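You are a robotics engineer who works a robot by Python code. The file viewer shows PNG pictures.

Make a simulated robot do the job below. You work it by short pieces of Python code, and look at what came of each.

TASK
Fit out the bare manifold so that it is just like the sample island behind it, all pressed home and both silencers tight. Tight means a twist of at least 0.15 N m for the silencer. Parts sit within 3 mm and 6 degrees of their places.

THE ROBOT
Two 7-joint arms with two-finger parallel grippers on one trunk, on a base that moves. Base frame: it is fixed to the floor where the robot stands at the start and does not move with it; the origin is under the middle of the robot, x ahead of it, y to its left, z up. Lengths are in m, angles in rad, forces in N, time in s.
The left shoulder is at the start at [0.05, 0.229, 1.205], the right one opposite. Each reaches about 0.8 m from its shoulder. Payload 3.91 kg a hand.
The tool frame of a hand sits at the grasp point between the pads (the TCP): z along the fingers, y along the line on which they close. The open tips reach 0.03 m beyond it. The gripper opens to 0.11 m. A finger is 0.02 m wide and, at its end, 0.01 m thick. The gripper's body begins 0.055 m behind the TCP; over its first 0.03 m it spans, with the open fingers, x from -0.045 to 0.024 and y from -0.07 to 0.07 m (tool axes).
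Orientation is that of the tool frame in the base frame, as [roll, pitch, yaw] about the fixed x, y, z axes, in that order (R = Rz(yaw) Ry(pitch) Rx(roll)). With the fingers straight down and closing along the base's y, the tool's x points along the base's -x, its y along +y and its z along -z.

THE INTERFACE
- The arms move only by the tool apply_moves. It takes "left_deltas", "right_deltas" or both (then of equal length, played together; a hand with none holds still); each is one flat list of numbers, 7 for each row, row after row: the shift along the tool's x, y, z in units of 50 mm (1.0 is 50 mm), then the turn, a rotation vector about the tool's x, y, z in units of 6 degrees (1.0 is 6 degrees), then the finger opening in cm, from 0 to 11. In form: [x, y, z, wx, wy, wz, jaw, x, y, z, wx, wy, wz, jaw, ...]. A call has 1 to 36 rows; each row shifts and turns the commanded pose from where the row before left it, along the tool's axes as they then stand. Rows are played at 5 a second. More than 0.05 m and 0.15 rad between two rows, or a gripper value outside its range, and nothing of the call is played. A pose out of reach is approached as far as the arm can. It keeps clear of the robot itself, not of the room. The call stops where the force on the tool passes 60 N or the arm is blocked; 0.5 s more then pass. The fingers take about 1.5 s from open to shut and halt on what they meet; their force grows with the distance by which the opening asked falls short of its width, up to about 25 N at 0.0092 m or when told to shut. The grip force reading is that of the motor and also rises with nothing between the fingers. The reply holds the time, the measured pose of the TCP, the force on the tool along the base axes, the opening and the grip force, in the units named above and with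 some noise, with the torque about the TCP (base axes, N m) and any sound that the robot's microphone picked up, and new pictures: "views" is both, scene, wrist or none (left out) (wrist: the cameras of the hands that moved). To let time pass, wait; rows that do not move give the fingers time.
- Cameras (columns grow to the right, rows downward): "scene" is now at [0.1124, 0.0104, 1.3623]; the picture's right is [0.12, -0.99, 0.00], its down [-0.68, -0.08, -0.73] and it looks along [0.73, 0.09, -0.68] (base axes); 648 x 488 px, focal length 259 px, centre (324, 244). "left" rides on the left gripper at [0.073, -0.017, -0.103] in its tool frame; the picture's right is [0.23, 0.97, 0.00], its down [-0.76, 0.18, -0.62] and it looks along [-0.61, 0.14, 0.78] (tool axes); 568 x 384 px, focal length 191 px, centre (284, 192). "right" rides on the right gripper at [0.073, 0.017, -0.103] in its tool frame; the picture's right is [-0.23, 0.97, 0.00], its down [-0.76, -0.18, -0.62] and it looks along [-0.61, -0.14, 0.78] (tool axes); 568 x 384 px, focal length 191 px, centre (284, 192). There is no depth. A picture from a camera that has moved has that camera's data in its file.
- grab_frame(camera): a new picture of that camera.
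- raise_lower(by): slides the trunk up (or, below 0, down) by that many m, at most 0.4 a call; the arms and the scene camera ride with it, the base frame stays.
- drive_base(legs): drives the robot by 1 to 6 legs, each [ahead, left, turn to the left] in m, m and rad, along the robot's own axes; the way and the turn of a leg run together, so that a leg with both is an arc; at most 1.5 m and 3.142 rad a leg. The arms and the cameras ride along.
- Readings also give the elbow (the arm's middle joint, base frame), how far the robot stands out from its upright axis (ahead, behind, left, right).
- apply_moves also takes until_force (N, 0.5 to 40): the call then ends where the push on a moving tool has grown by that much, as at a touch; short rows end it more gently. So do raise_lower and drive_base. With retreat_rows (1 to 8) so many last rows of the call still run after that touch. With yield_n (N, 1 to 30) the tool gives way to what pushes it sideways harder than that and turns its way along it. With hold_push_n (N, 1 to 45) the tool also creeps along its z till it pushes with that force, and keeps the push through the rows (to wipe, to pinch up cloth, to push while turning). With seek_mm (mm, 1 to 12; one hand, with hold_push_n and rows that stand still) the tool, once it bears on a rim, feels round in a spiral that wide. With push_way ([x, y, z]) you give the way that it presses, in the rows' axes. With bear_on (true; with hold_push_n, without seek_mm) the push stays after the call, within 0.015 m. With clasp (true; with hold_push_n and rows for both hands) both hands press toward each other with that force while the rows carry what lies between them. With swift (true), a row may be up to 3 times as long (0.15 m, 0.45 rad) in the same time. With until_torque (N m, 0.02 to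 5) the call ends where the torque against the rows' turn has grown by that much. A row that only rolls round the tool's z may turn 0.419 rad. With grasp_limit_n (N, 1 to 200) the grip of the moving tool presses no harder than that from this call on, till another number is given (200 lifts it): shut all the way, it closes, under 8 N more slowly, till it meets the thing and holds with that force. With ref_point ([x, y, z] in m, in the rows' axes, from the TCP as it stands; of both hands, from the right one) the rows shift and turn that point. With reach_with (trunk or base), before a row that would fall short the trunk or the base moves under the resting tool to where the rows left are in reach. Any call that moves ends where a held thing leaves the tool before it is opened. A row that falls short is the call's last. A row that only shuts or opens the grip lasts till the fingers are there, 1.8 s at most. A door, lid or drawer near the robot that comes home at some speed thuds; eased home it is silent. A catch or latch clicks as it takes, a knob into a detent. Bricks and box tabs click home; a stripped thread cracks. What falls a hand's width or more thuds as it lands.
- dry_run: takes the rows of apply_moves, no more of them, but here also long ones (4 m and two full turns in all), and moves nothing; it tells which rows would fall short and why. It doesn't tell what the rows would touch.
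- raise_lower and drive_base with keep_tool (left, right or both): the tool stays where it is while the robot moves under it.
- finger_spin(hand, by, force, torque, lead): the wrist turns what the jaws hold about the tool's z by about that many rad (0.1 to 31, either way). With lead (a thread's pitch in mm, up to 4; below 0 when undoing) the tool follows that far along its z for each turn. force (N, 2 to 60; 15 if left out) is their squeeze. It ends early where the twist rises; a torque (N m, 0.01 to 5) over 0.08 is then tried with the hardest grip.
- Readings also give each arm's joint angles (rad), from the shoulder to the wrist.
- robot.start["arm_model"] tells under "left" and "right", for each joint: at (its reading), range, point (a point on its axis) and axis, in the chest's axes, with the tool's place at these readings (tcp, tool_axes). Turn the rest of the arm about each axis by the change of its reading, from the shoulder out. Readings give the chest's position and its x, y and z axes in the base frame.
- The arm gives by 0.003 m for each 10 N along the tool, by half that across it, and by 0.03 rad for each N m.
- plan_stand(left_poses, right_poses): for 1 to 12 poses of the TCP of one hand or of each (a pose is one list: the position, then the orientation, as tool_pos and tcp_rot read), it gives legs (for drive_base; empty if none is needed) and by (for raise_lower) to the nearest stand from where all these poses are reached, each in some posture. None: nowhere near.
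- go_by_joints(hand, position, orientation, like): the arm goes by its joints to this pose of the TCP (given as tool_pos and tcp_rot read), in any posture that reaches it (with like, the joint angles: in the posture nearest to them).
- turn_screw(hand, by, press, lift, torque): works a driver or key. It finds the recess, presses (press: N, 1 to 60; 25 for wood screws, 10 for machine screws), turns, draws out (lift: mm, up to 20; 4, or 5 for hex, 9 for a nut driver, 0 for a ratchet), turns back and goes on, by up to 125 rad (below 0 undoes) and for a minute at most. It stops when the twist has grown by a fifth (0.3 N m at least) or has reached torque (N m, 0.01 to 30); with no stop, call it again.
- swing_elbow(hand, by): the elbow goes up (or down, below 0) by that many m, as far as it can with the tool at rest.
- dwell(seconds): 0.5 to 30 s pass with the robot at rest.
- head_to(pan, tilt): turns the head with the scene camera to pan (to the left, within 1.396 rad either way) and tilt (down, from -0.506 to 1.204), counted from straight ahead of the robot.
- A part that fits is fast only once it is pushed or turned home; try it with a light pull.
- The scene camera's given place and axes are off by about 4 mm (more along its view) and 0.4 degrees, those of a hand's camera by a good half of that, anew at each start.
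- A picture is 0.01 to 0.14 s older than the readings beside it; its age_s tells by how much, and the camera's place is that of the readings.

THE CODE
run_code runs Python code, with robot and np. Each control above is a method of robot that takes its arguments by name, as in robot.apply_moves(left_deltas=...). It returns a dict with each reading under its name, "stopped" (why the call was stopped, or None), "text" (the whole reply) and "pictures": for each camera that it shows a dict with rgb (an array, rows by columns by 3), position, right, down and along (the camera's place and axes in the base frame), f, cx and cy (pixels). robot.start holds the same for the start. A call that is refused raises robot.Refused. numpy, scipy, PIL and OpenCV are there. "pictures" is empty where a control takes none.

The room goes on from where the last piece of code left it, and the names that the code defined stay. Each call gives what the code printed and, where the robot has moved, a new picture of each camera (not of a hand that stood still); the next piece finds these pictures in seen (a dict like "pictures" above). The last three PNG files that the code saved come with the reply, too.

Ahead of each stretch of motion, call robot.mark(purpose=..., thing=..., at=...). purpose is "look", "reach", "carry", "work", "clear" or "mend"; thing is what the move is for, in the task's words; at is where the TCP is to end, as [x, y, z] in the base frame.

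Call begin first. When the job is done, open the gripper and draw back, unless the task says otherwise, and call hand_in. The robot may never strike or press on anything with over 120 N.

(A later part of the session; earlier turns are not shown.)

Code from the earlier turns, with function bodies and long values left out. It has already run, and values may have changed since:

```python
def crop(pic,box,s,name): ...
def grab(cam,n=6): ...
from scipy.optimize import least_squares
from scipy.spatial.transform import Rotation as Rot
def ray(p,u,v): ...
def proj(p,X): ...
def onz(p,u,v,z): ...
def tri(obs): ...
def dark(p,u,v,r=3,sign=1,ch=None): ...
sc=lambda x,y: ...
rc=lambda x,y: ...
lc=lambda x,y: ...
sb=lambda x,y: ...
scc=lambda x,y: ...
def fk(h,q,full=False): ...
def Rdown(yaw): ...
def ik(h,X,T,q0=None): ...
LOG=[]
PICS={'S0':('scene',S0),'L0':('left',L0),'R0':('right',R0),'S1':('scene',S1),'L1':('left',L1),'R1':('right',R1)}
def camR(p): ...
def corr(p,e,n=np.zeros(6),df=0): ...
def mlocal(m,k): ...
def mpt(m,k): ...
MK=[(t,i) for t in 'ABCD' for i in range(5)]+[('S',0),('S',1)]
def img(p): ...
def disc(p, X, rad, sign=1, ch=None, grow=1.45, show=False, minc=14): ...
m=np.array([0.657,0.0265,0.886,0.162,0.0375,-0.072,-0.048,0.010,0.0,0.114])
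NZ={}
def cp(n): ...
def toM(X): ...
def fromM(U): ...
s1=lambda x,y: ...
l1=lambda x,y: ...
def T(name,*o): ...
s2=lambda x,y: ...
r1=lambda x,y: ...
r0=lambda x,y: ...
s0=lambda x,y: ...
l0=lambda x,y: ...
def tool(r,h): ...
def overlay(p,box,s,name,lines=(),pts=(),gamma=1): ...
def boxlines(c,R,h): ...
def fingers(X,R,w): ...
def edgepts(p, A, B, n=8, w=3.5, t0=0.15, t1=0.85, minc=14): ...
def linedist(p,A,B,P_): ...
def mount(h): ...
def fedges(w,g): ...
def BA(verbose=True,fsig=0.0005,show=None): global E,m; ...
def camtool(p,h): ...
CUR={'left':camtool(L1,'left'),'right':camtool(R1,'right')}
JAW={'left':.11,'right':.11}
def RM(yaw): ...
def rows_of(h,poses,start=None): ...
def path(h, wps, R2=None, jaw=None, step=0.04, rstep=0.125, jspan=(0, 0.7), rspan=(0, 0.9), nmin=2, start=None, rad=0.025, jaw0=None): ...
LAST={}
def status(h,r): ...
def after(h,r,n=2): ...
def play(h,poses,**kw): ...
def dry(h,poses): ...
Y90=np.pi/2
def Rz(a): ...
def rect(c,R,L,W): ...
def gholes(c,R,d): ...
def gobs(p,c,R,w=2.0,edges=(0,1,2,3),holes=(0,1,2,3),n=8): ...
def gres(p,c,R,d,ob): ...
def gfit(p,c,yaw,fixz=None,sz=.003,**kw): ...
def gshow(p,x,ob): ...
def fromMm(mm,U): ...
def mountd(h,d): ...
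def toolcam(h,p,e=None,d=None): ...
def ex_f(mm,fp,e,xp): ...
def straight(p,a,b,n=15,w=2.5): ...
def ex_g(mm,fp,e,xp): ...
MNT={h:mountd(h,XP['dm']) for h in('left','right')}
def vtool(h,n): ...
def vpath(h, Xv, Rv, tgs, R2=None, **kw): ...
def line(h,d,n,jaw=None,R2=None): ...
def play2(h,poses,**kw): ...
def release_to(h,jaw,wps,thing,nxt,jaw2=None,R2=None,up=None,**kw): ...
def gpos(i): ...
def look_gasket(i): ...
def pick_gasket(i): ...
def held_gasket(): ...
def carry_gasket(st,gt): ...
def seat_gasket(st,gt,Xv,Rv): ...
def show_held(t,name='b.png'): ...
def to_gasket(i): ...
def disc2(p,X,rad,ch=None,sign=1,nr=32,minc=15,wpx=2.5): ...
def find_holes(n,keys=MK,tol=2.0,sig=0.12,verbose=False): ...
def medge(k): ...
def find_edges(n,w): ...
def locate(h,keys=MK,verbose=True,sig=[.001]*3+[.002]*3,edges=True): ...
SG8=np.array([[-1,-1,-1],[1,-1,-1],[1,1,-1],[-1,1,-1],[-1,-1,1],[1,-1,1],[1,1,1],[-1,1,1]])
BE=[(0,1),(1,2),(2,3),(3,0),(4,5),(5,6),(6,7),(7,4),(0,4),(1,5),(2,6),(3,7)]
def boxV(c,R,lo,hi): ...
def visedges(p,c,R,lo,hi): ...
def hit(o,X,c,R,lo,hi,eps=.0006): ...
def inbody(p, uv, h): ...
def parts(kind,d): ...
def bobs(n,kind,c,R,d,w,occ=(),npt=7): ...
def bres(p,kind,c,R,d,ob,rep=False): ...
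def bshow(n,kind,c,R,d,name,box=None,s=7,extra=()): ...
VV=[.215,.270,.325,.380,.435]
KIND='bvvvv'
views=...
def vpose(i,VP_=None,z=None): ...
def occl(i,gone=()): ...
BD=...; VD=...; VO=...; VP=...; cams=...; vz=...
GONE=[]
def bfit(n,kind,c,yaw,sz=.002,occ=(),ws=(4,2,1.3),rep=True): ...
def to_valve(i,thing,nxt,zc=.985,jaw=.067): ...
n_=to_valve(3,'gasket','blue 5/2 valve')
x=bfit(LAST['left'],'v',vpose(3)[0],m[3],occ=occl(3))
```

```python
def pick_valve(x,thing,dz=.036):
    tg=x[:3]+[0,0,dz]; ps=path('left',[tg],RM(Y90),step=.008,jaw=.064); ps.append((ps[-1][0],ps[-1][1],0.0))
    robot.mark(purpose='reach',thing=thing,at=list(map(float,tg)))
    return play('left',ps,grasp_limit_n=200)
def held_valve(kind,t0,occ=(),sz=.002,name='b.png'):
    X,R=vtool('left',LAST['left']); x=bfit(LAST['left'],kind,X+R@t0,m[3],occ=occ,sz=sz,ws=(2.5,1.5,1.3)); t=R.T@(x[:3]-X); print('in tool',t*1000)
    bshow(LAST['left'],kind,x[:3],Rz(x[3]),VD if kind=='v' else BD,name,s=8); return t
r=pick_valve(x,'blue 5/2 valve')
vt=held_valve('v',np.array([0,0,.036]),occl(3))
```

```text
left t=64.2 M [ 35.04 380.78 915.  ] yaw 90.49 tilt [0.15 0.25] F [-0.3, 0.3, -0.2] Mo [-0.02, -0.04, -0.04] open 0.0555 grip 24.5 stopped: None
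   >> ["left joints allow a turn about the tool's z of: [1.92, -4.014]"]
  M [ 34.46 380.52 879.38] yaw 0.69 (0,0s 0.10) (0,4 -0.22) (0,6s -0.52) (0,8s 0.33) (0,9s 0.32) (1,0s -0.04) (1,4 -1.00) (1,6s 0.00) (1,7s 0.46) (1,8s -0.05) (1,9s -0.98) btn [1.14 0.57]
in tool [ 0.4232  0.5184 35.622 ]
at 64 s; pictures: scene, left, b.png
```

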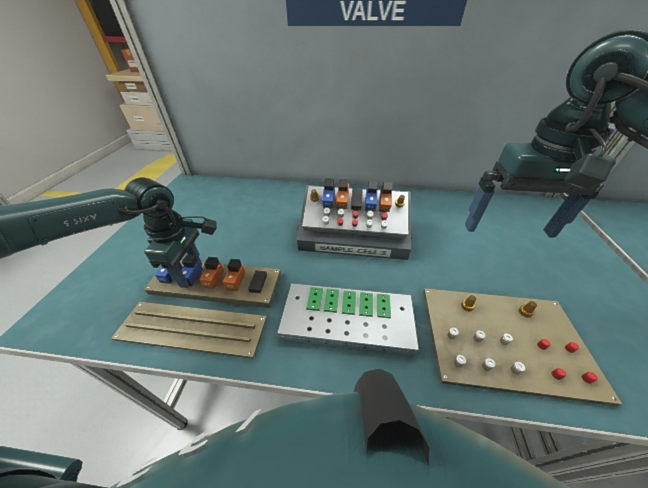

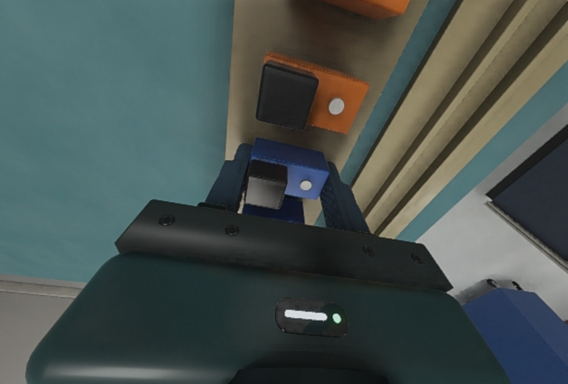

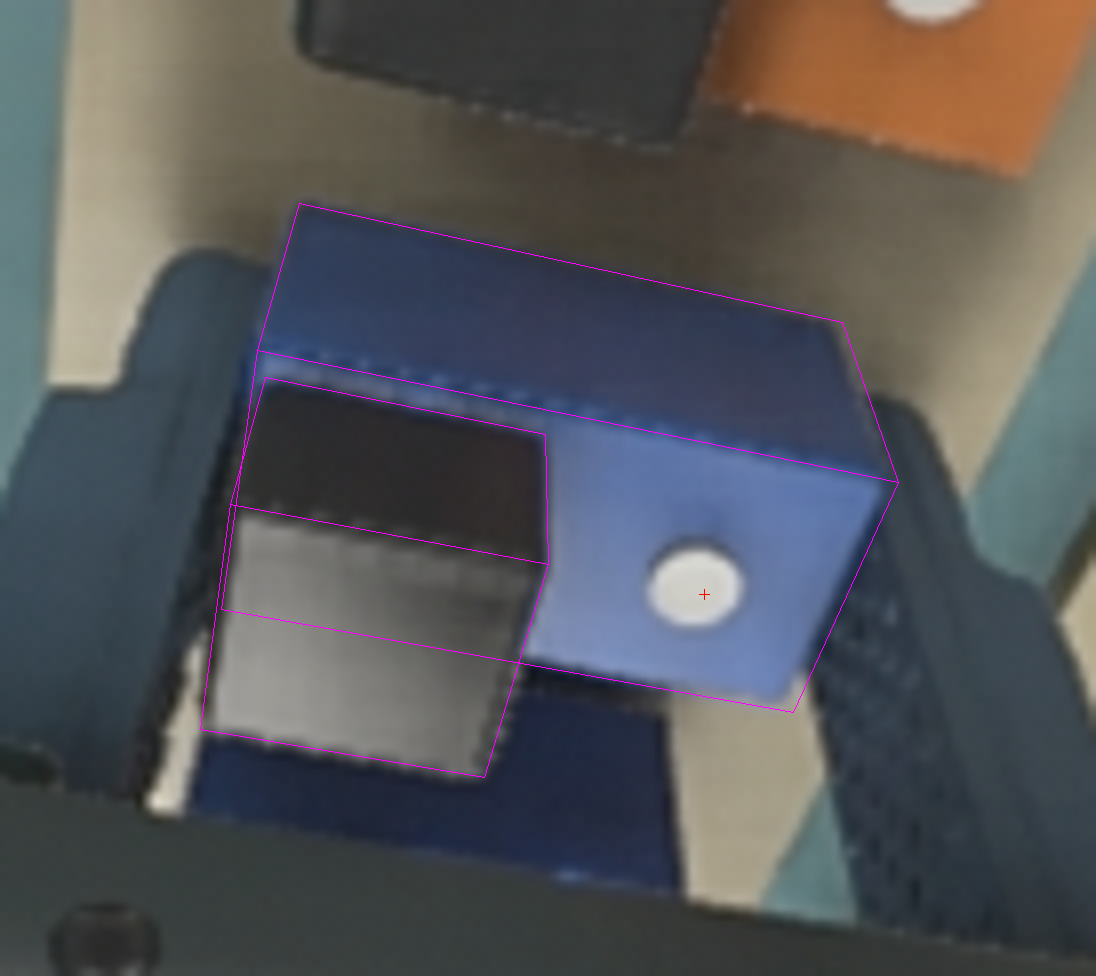

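```python
def held_valve(kind,t0,occ=(),sz=.0007,name='b.png',n=None):
    n=LAST['left'] if n is None else n
    X,R=vtool('left',n); p=cp(n); d=VD if kind=='v' else BD; Rv_=R@Rdown(Y90).T; t=np.array(t0,float); t[1]=0; a=0
    for w in(2.5,1.5,1.3):
        ob=bobs(n,kind,X+R@t,Rv_,d,w,occ); ob=([o for o in ob[0] if o[0]==0 and o[1] in(0,4,6,8,9)],ob[1])
        x=least_squares(lambda x:np.r_[bres(p,kind,X+R@x,Rv_,d,ob),x[1]/.0001,(x[2]-t0[2])/sz],t,x_scale=.001).x; t=x
    print('in tool',t*1000,end=' '); bres(p,kind,X+R@t,Rv_,d,ob,True)
    bshow(n,kind,X+R@t,Rv_,d,name,s=8); return t
vt=held_valve('v',np.array([0,0,.036]),occl(3))
def carry_valve(st,vt,thing,zc):
    u0=toM(CUR['left'][0]); v=(2-st)*m[4]+vt[0]; tg=fromM([0,v,.8945+.024+vt[2]])
    ps=path('left',[fromM([u0[0],u0[1],zc+vt[2]]),fromM([0,v,zc+vt[2]]),tg],RM(Y90),rad=.025,step=.036)
    robot.mark(purpose='carry',thing=thing,at=list(map(float,tg)))
    play('left',ps); print('aim',np.round(toM(tg)*1000,2),len(ps))
    return locate('left',[k for k in MK if k[0] not in'CD'])
GONE.append(3)
Xv,Rv,oh=carry_valve(0,vt,'blue 5/2 valve',.962)
vt2=held_valve('v',vt,name='c.png')
S_=grab('scene',2); crop(S_,(140,230,420,350),5,'a.png')
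```

```text
in tool [-0.0047 -0.0534 36.5802] (0,0s 0.11) (0,4 -0.48) (0,6s -0.20) (0,8s 0.20) (0,9s 0.24) btn [ 0.04 -0.02]
left t=67.6 M [  0.02  83.52 991.85] yaw 90.08 tilt [-0.07 -0.04] F [0.6, 1.1, 0.0] Mo [0.01, 0.0, 0.01] open 0.0097 grip 0.1 stopped: stopped in row 15 (left hand): the held thing left the tool; the commanded pose is now the measured one
   >> ["left joints allow a turn about the tool's z of: [2.618, -3.316]", 'stopped in row 15 (left hand): the held thing left the tool; the commanded pose is now the measured one']
aim [  0.    73.96 955.08] 16
 located L32 6 holes rms 0.06 [('back', 17, 0.06), ('front', 30, -0.18), ('left', 18, -0.03)] M [ -0.45  82.72 990.99] vs kin [-0.47 -0.8  -0.86] rot [-0.9 -0.5  0.4]
in tool [-0.358  -0.0104 36.6043] (0,0s -0.16) (0,4 0.46) (0,9s 2.65)
at 68 s; pictures: scene, left, b.png, c.png, a.png
```

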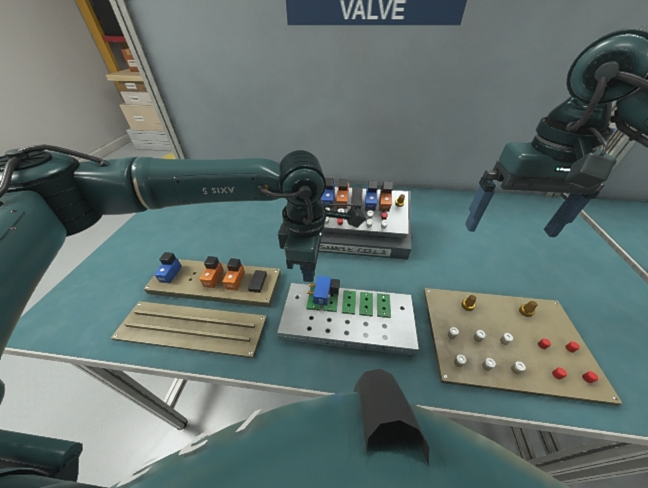

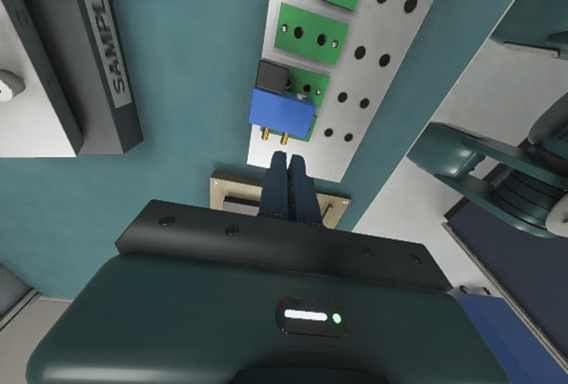

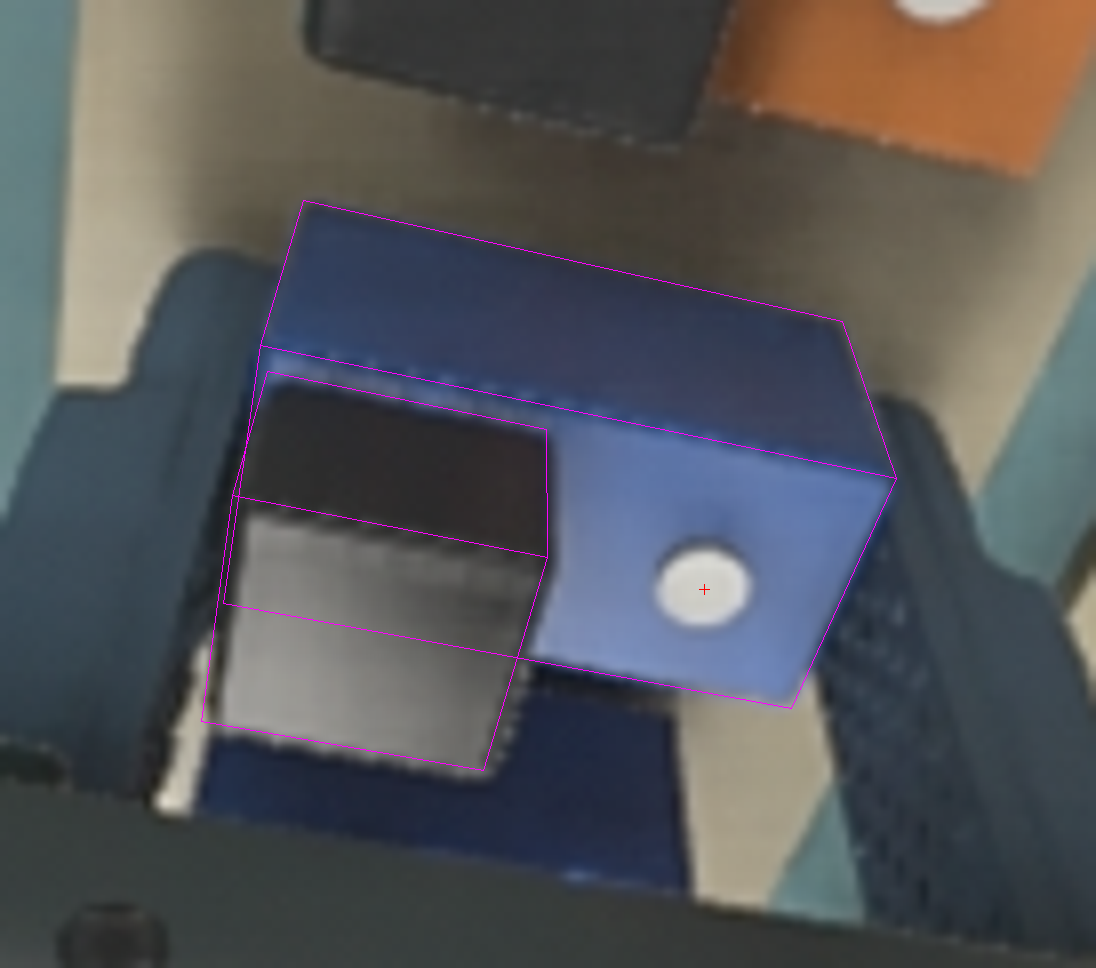

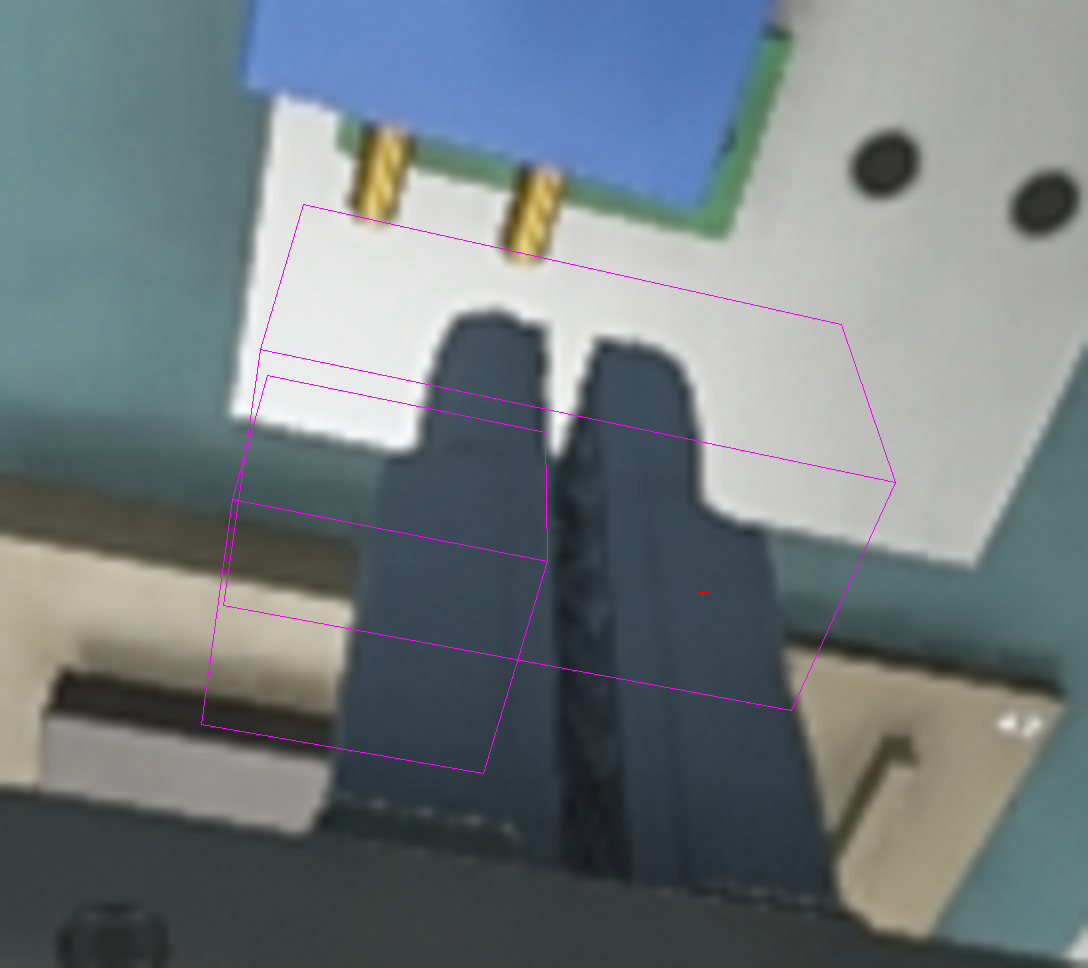

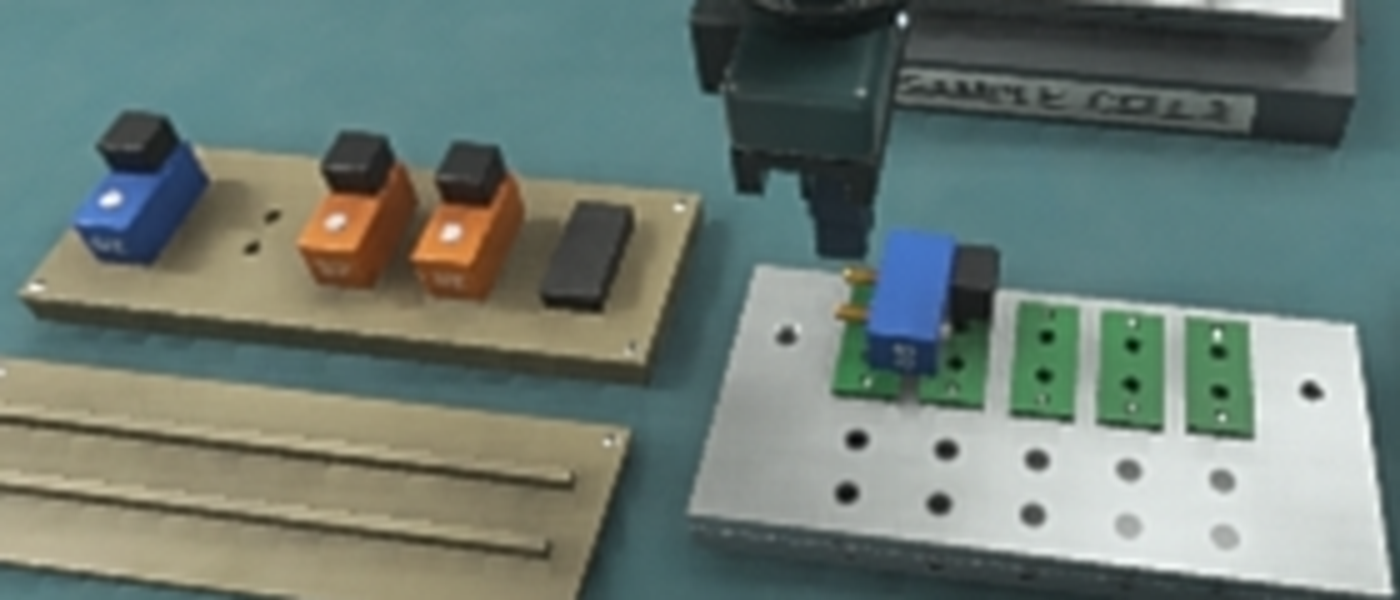

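```python
print(LOG[-1]['text'])
PICS['S4']=('scene',S_); LAST['scene']='S4'
R4=grab('right',2); PICS['R4']=('right',R4); R4['open']=.11
crop(cp('L32'),(225,0,385,185),7,'a.png'); crop(S_,(285,265,365,325),16,'b.png'); crop(R4,(400,0,568,100),8,'c.png')
```

```text
clock: 67.6
left_tool_pos: [0.6348, 0.1145, 0.9911]
left_tcp_rot: [-3.14, -0.002, -1.417]
left_wrist_force: [0.6, 1.1, 0.0]
left_moment: [0.01, 0.0, 0.01]
left_opening: 0.0097
left_finger_force: 0.1
left_joint angles: [1.56, 0.534, -1.632, 1.803, -1.595, 1.506, -0.304]
left_elbow: [0.4831, 0.3761, 1.2024]
right_tool_pos: [0.7125, -0.2027, 1.1236]
right_tcp_rot: [-3.14, 0.0, -2.983]
right_wrist_force: [-1.2, 0.3, -0.7]
right_moment: [-0.03, 0.01, 0.01]
right_opening: 0.1097
right_finger_force: 0.0
right_joint angles: [1.532, 0.831, -1.169, 1.735, -1.534, 1.943, -2.236]
right_elbow: [0.5617, -0.4373, 1.2066]
left joints allow a turn about the tool's z of: [2.618, -3.316]
trunk travel left (down, up): [-0.425, 0.078]
robot x, y, heading: [0.2202, -0.0399, 0.161]
stands out: [0.509, 0.295, 0.427, 0.516]
chest position: [0.2198, -0.0401, 1.2049]
chest axes: [[0.9873, 0.1588, 0.0001], [-0.1588, 0.9873, 0.0], [-0.0001, 0.0, 1.0]]
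head pan, tilt: [0.124, 0.75]
stopped in row 15 (left hand): the held thing left the tool; the commanded pose is now the measured one
at 68 s; pictures: a.png, b.png, c.png
```

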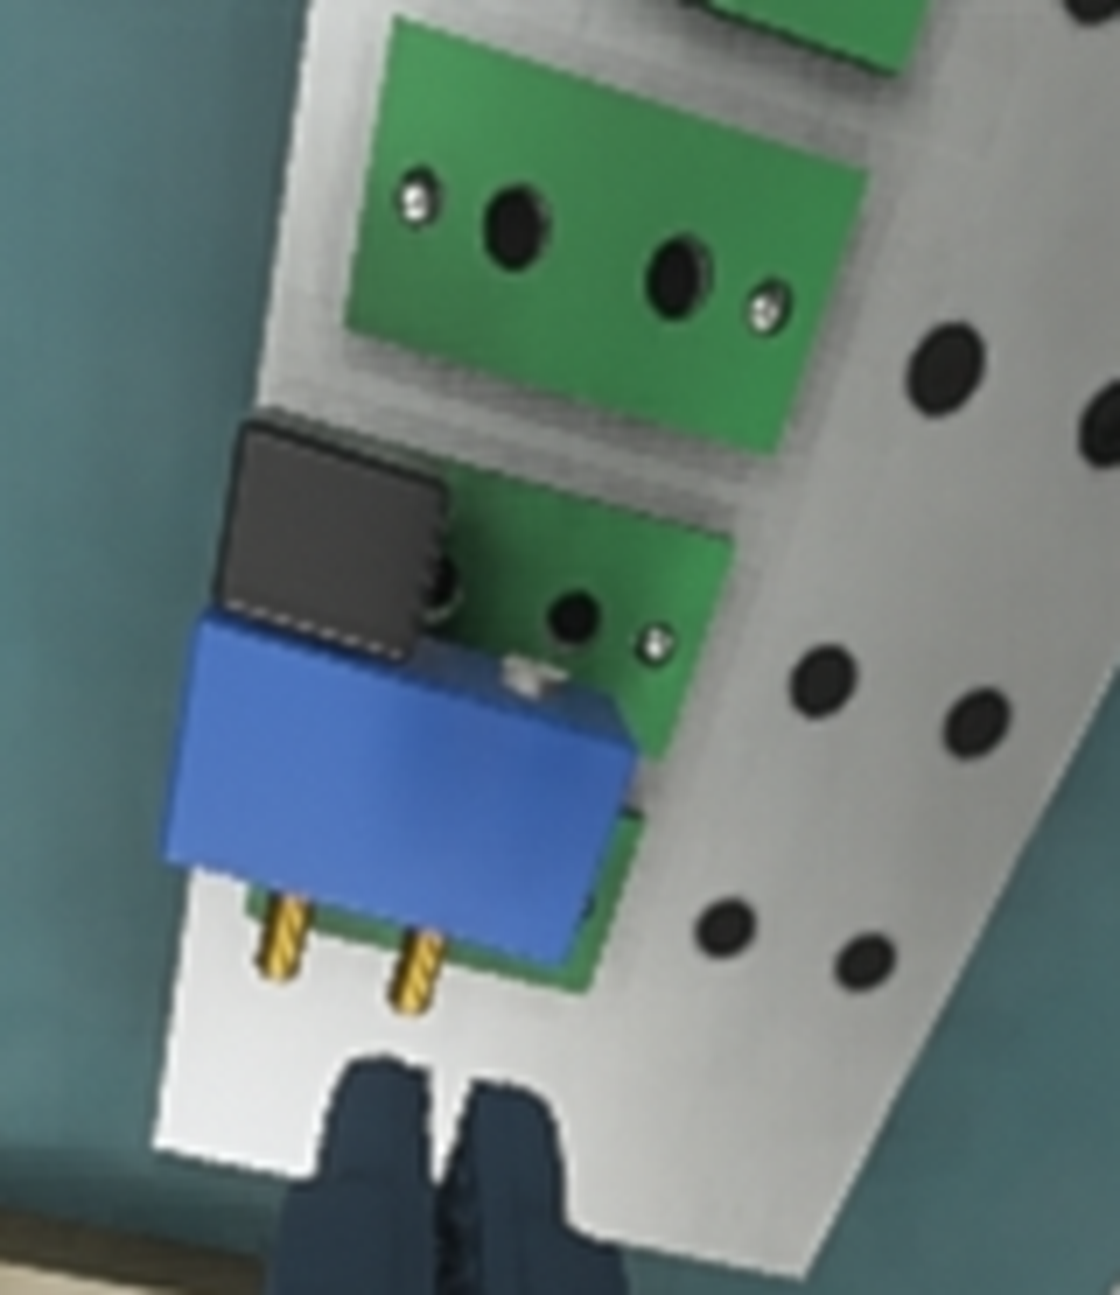

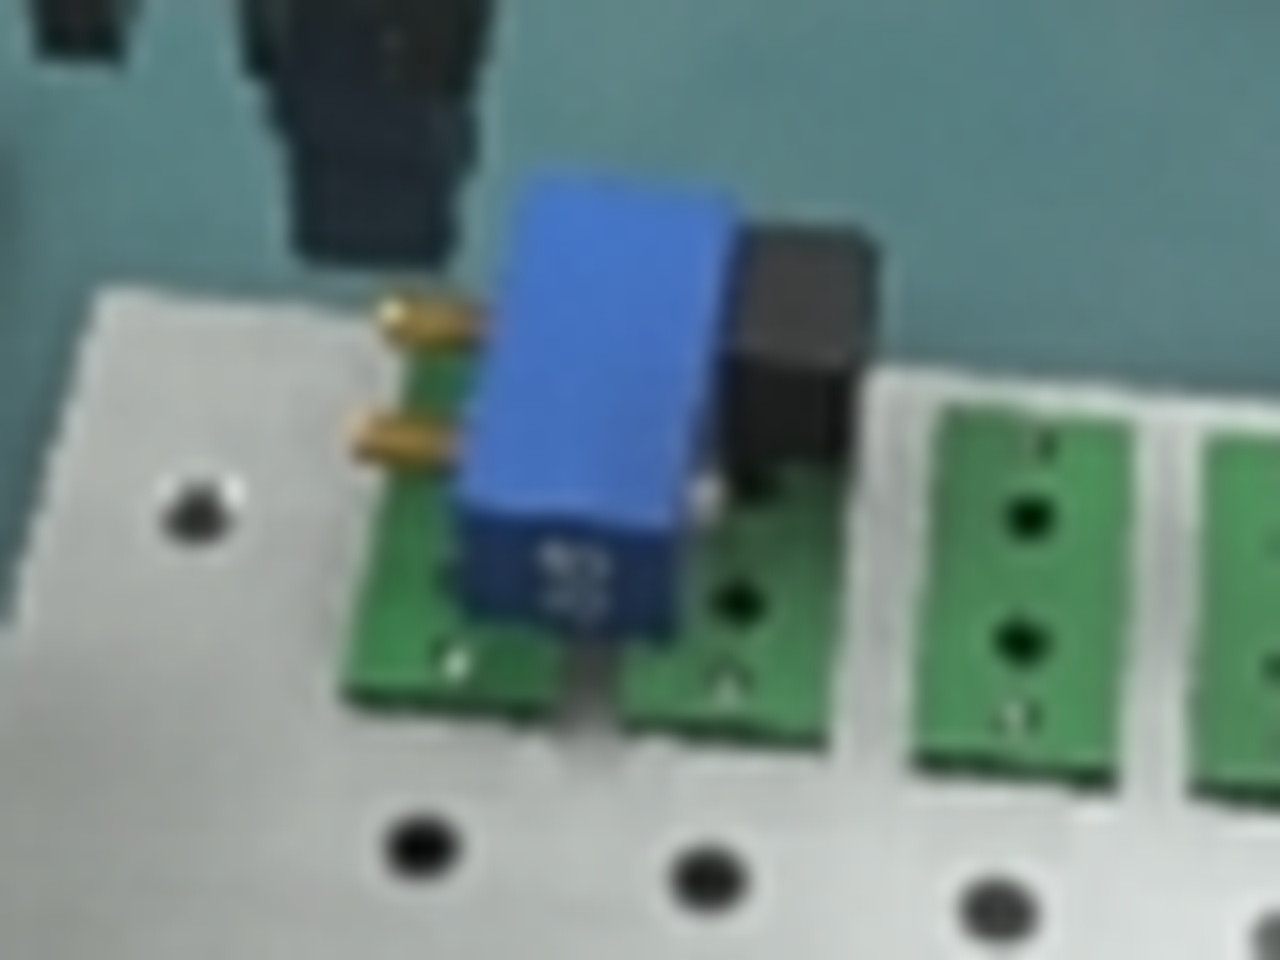

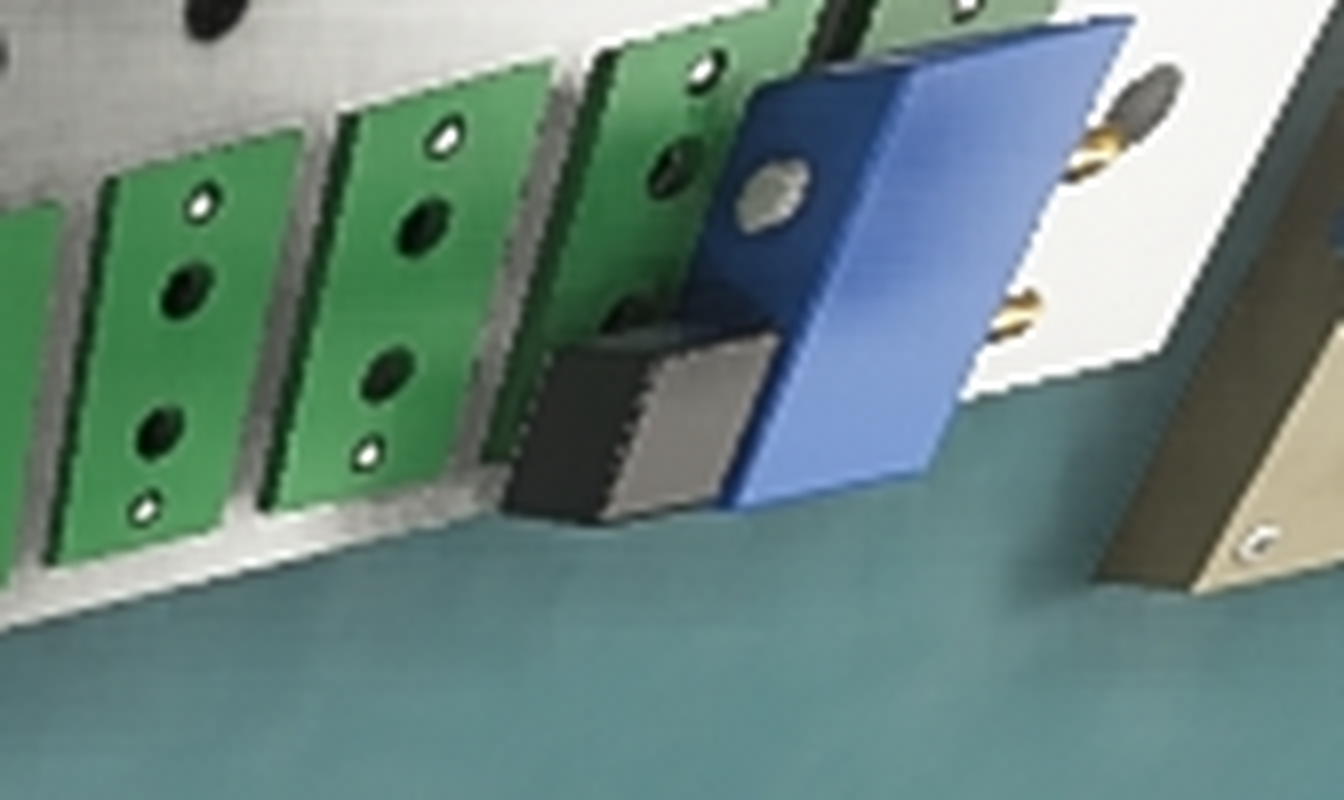

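```python
def Rx(a): return Rot.from_euler('x',a).as_matrix()
def relocate(n,h):
    keep=LAST.get(h); LAST[h]=n; c=CUR.get(h); o=locate(h,[k for k in MK if k[0] not in'CD']); LAST[h]=keep; return o
def fit6(ns,kind,c,R,ws=(4,2.5,1.5,1.3),sr=(.05,.05,.1),st=.005,sel=None):
    d=VD if kind=='v' else BD; x=np.zeros(6)
    ps=lambda x:(c+x[:3],Rot.from_rotvec(x[3:]).as_matrix()@R)
    for w in ws:
        obs=[(cp(n),bobs(n,kind,*ps(x),d,w if PICS[n][0]!='scene' else min(w,2))) for n in ns]
        if sel: obs=[(p,([o for o in ob[0] if sel(o)],ob[1])) for p,ob in obs]
        x=least_squares(lambda x:np.concatenate([bres(p,kind,*ps(x),d,ob) for p,ob in obs]+[x[:3]/st,x[3:]/sr]),x,x_scale=.001).x
    c2,R2=ps(x); print('M',np.round(toM(c2)*1000,2),'euler xyz',np.round(Rot.from_matrix(Rz(m[3]).T@R2).as_euler('xyz',degrees=True),2))
    for p,ob in obs: bres(p,kind,c2,R2,d,ob,True)
    return c2,R2
p=cp('L32'); zt_=.8945+.028
cs=[toM(onz(p,225+a/7,b/7,zt_)) for a,b in[(165,857),(563,965),(636,748),(203,620)]]; print(np.round(np.array(cs)*1000,1))
c0=fromM([(cs[0][0]+cs[1][0])/2,(cs[0][1]+cs[1][1])/2,.9085]); R0_=Rz(m[3])@Rx(np.pi/2)
cF,RF=fit6(['L32','S4'],'v',c0,R0_)
print('stubs',[np.round(RF.T@(onz(p,225+a/7,b/7,cF[2])-cF)*1000,1) for a,b in[(277,972),(407,1007),(262,940),(305,945)]])
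bshow('L32','v',cF,RF,VD,'a.png'); bshow('S4','v',cF,RF,VD,'b.png',s=12)
def chest(r=None):
    r=LOG[-1] if r is None else r; return np.array(r['chest position']),np.array(r['chest axes']).T
def ikw(h,X,R,q0=None,dz=0):
    c,C=chest(); return ik(h,C.T@(X-c-[0,0,dz]),C.T@R,np.array(LOG[-1][h+'_joint angles']) if q0 is None else q0)
def Rtilt(al,yaw=0): return Rz(m[3]+yaw)@Rx(al)@Rdown(Y90)
for al in(35,40,45,50):
    Rg=Rtilt(np.radians(al)); Xg=fromM([.012,.057,.909])-Rg[:,2]*.025; q,e,mg=ikw('left',Xg,Rg); print(al,np.round(toM(Xg),3),np.round(Rz(m[3]).T@Rg[:,2],2),np.round(q,2),'%.4f %.2f'%(e,mg))
    Rg=Rtilt(np.radians(al-90)); Xg=fromM([0,.074,.9095])-Rg[:,2]*.025; q,e,mg=ikw('left',Xg,Rg); print('   place',np.round(q,2),'%.4f %.2f'%(e,mg))
```

```text
[[ 37.5  71.  922.5]
 [-16.7  72.9 922.5]
 [-17.1  44.3 922.5]
 [ 36.5  42.7 922.5]]
M [ 11.39  72.56 906.86] euler xyz [86.74 -3.36 -2.84]
(0,2s -0.03) (0,4s 0.27) (0,5s 0.07) (0,6 -0.16) (0,7s -0.26) (0,10s 0.18) (0,11s 0.25) (1,2s 0.66) (1,4s 0.57) (1,5s 0.16) (1,6 1.52) (1,7s 0.35) (1,10s -1.21) (1,11s -0.01) 
(0,2s 0.02) (0,3s 0.13) (0,4s 0.43) (0,5s -0.70) (0,6 -0.44) (0,7 0.17) (0,8s 0.00) (0,10s -0.06) (0,11 -0.73) (1,2s 0.03) (1,3s 0.29) (1,4s -0.16) (1,5s 0.16) (1,6 -0.85) (1,7 -0.36) (1,8s 0.55) (1,10s 0.57) (1,11 0.23) 
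stubs [array([  8.7,   0.5, -17.6]), array([-11.3,   1.7, -17.4]), array([ 11.9,   0.1, -13.5]), array([  5.7,   0.4, -12.4])]
35 [0.012 0.043 0.929] [-0.    0.57 -0.82] [ 1.64 -0.06 -2.07  1.32 -1.51  1.7  -0.23] 0.0000 0.31
   place [ 0.83  0.87 -1.14  1.75 -1.22  0.9  -1.12] 0.0000 0.77
40 [0.012 0.041 0.928] [-0.    0.64 -0.77] [ 1.62 -0.12 -2.1   1.25 -1.51  1.76 -0.25] 0.0000 0.25
   place [ 0.89  0.87 -1.19  1.77 -1.31  0.92 -1.  ] 0.0000 0.74
45 [0.012 0.039 0.927] [-0.    0.71 -0.71] [ 1.6  -0.18 -2.13  1.18 -1.52  1.82 -0.26] 0.0000 0.19
   place [ 0.96  0.85 -1.24  1.8  -1.39  0.95 -0.89] 0.0000 0.72
50 [0.012 0.038 0.925] [-0.    0.77 -0.64] [ 1.57 -0.24 -2.16  1.1  -1.53  1.89 -0.28] 0.0001 0.12
   place [ 1.03  0.84 -1.3   1.82 -1.47  0.98 -0.79] 0.0000 0.70
at 68 s; pictures: a.png, b.png
```

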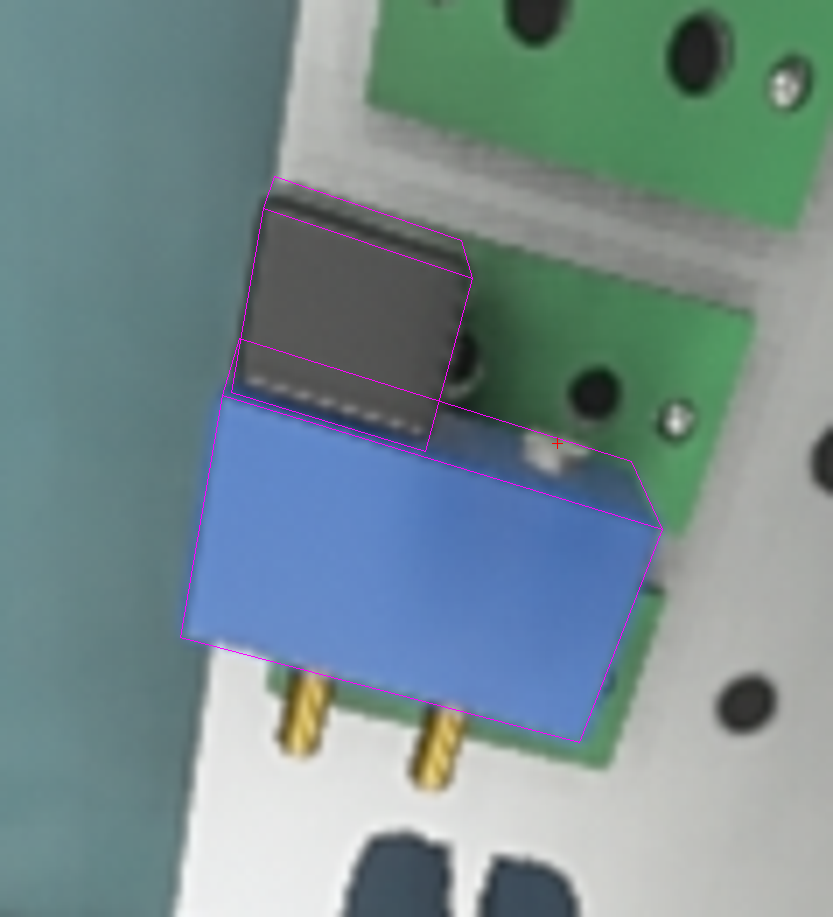

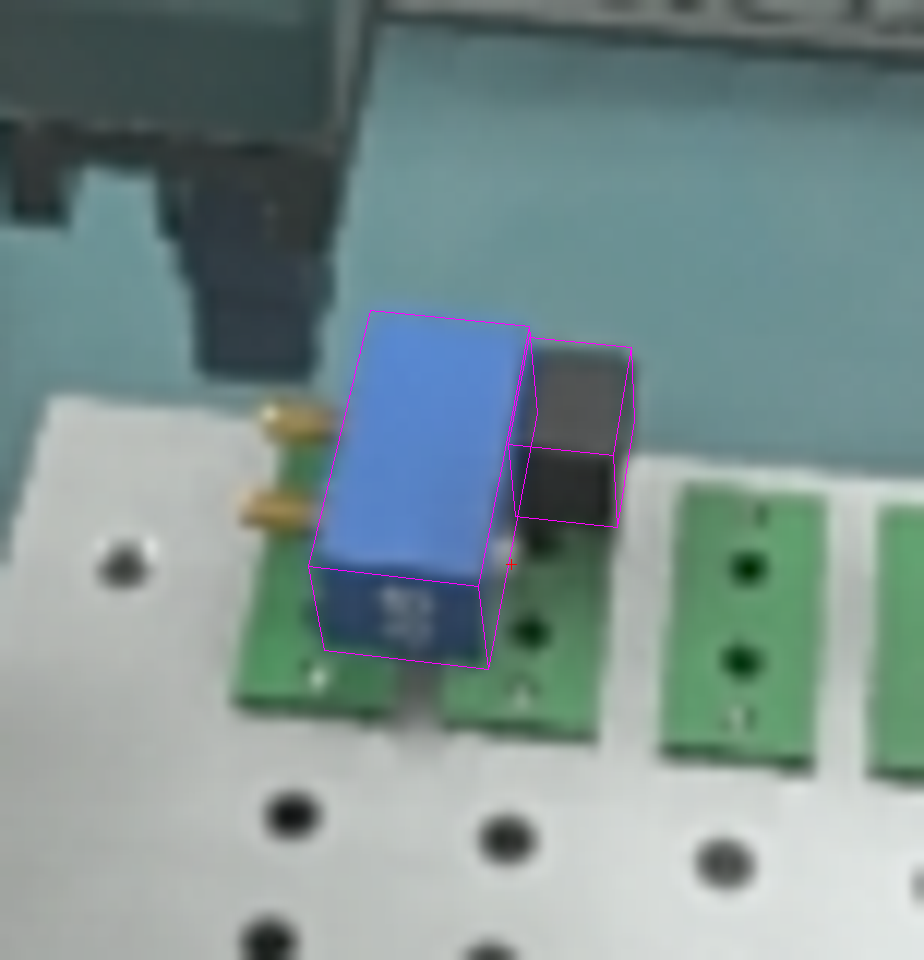

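```python
_=relocate('R4','right')
cF,RF=fit6(['L32','R4','S4'],'v',fromM([.0105,.0722,.908]),Rz(m[3]-.035)@Rx(np.pi/2),sr=(.002,.002,.1))
bshow('L32','v',cF,RF,VD,'a.png'); bshow('R4','v',cF,RF,VD,'b.png',s=8)
yawF=Rot.from_matrix(Rz(m[3]).T@RF).as_euler('xyz')[2]
al=np.radians(45); Rg=Rtilt(al,yawF)
cb=cF+RF@[0,0,.015]                      # middle of the body
Xg=cb+Rg[:,2]*(.004-.03)+[0,0,.0005]     # finger tips 4 mm past the body's middle
print('tip corners z',[np.round((Xg+Rg@[sx*.01,0,.03])[2],4) for sx in(-1,1)],'camera',np.round(toM(Xg+Rg@MNT['left'][0]),3))
Xpre=Xg-Rg[:,2]*.03+[0,0,.004]
JAW['left']=.0097
ps=path('left',[fromM([.011,.025,.975]),Xpre],Rg,jaw=.074,rspan=(0,.85),jspan=(0,.6),rstep=.1)
for X_,R_,j in ps: print(np.round(toM(X_+R_@[0,0,.03])*1000),round(j,3))
dry('left',ps+[(Xg,Rg,.074)])
```

```text
located R4 3 holes rms 0.16 [('back', 22, 0.06), ('right', 30, -0.0), ('left', 29, 0.01)] M [  28.15 -242.5  1123.52] vs kin [-0.32 -0.76 -2.05] rot [ 0.4  0.5 -0.9]
M [ 10.75  73.16 908.22] euler xyz [89.97  0.02 -2.57]
(0,2s -0.47) (0,4s -0.39) (0,5s 0.24) (0,6 0.30) (0,7s -0.31) (0,10s 0.43) (0,11s 0.00) (1,2s 1.00) (1,4s -0.06) (1,5s 0.00) (1,6 2.09) (1,7s 0.39) (1,10s -0.91) (1,11s 0.68) 
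(0,2s -0.16) (0,4s -0.23) (0,5s 1.82) (0,6 0.42) (0,7 0.17) (0,8s 0.40) (0,10s 0.29) (0,11 -1.33) (1,2s -0.93) (1,3s 0.46) (1,4s 0.15) (1,5s 0.29) (1,6 0.28) (1,7 0.73) (1,8s 0.48) (1,10s 1.67) (1,11 -0.68) btn [-0.9  -0.38]
(0,2s 0.06) (0,3s -0.13) (0,4s -0.04) (0,5s -0.42) (0,6 -0.33) (0,7 -0.13) (0,8s 0.01) (0,10s -0.24) (0,11 0.04) (1,2s 0.10) (1,3s 0.13) (1,4s 0.31) (1,5s 0.52) (1,6 -0.79) (1,7 -0.60) (1,8s -0.11) (1,10s -0.00) (1,11 0.06) 
tip corners z [np.float64(0.913), np.float64(0.8988)] camera [ 0.021 -0.085  0.949]
[  1.  82. 961.] 0.019
[  2.  79. 960.] 0.028
[  3.  75. 958.] 0.036
[  4.  70. 957.] 0.045
[  6.  64. 955.] 0.054
[  8.  58. 954.] 0.063
[  9.  52. 952.] 0.072
[ 10.  47. 949.] 0.074
[ 11.  43. 944.] 0.074
[ 10.  42. 939.] 0.074
[ 10.  41. 934.] 0.074
[  9.  40. 931.] 0.074
every row is in reach
at 68 s; pictures: scene, a.png, b.png
```

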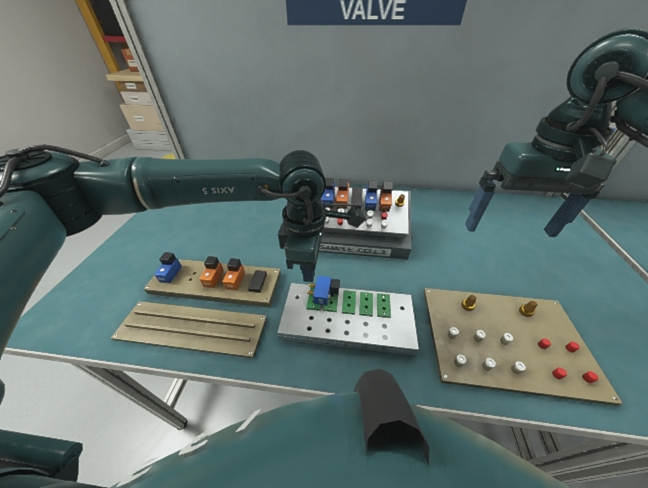

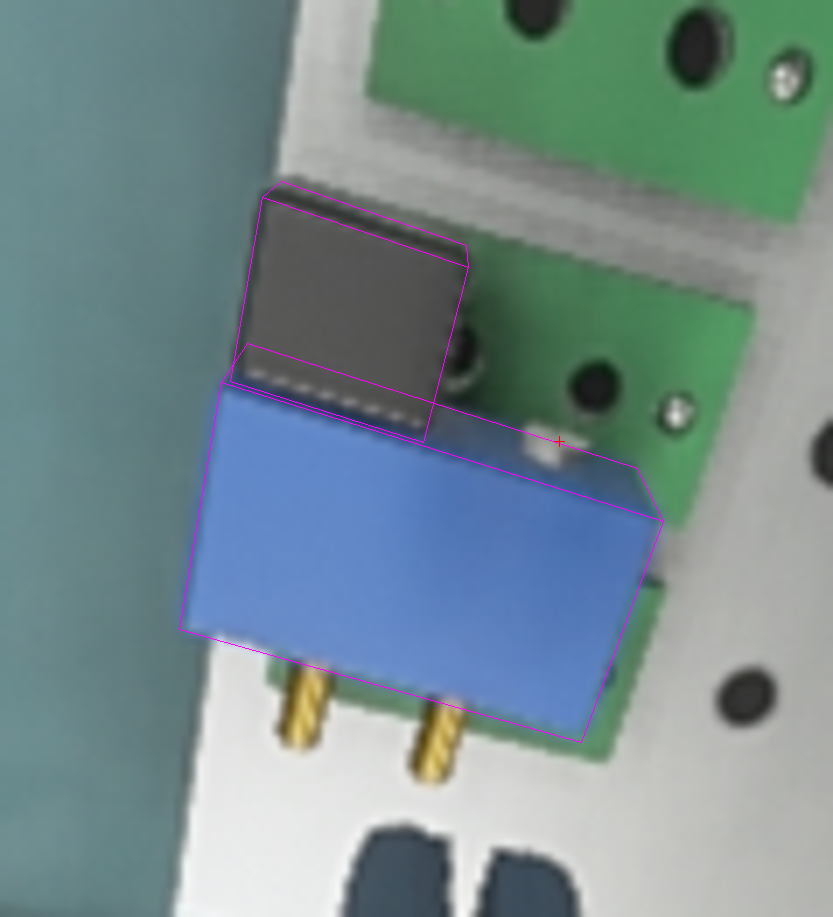

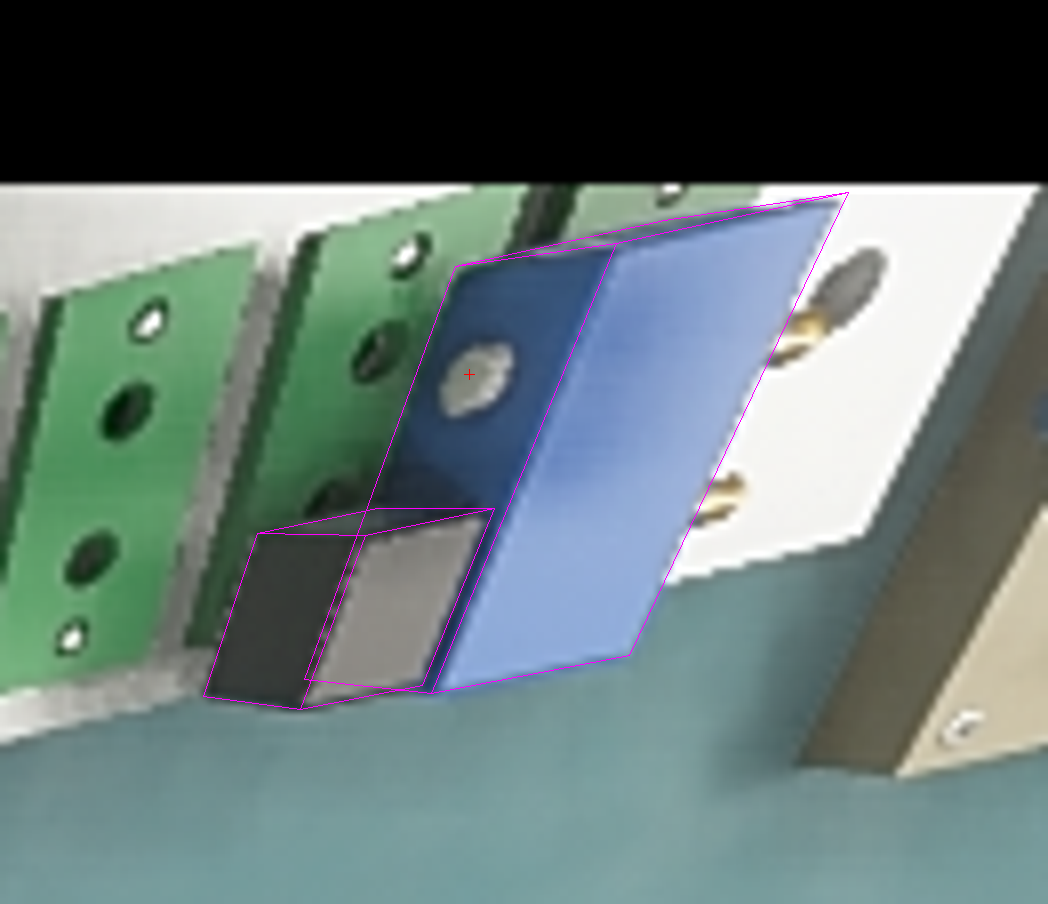

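```python
CUR['right']=camtool(R4,'right'); JAW['right']=.11
tg=fromM([.035,-.380,.962])
ps=path('right',[fromM([.035,-.380,1.04]),tg],RM(0),jaw=.036,rad=.06)
robot.mark(purpose='reach',thing='silencer',at=list(map(float,tg)))
r=play('right',ps); RS0=LAST['right']
crop(cp(RS0),(200,60,400,220),7,'a.png')
```

```text
right t=69.8 M [  33.47 -379.15  962.45] yaw 0.29 tilt [0.06 0.08] F [-0.3, 0.4, 0.9] Mo [0.0, -0.01, 0.0] open 0.0358 grip 0.1 stopped: None
   >> ["right joints allow a turn about the tool's z of: [5.585, -0.349]"]
at 70 s; pictures: scene, right, a.png
```

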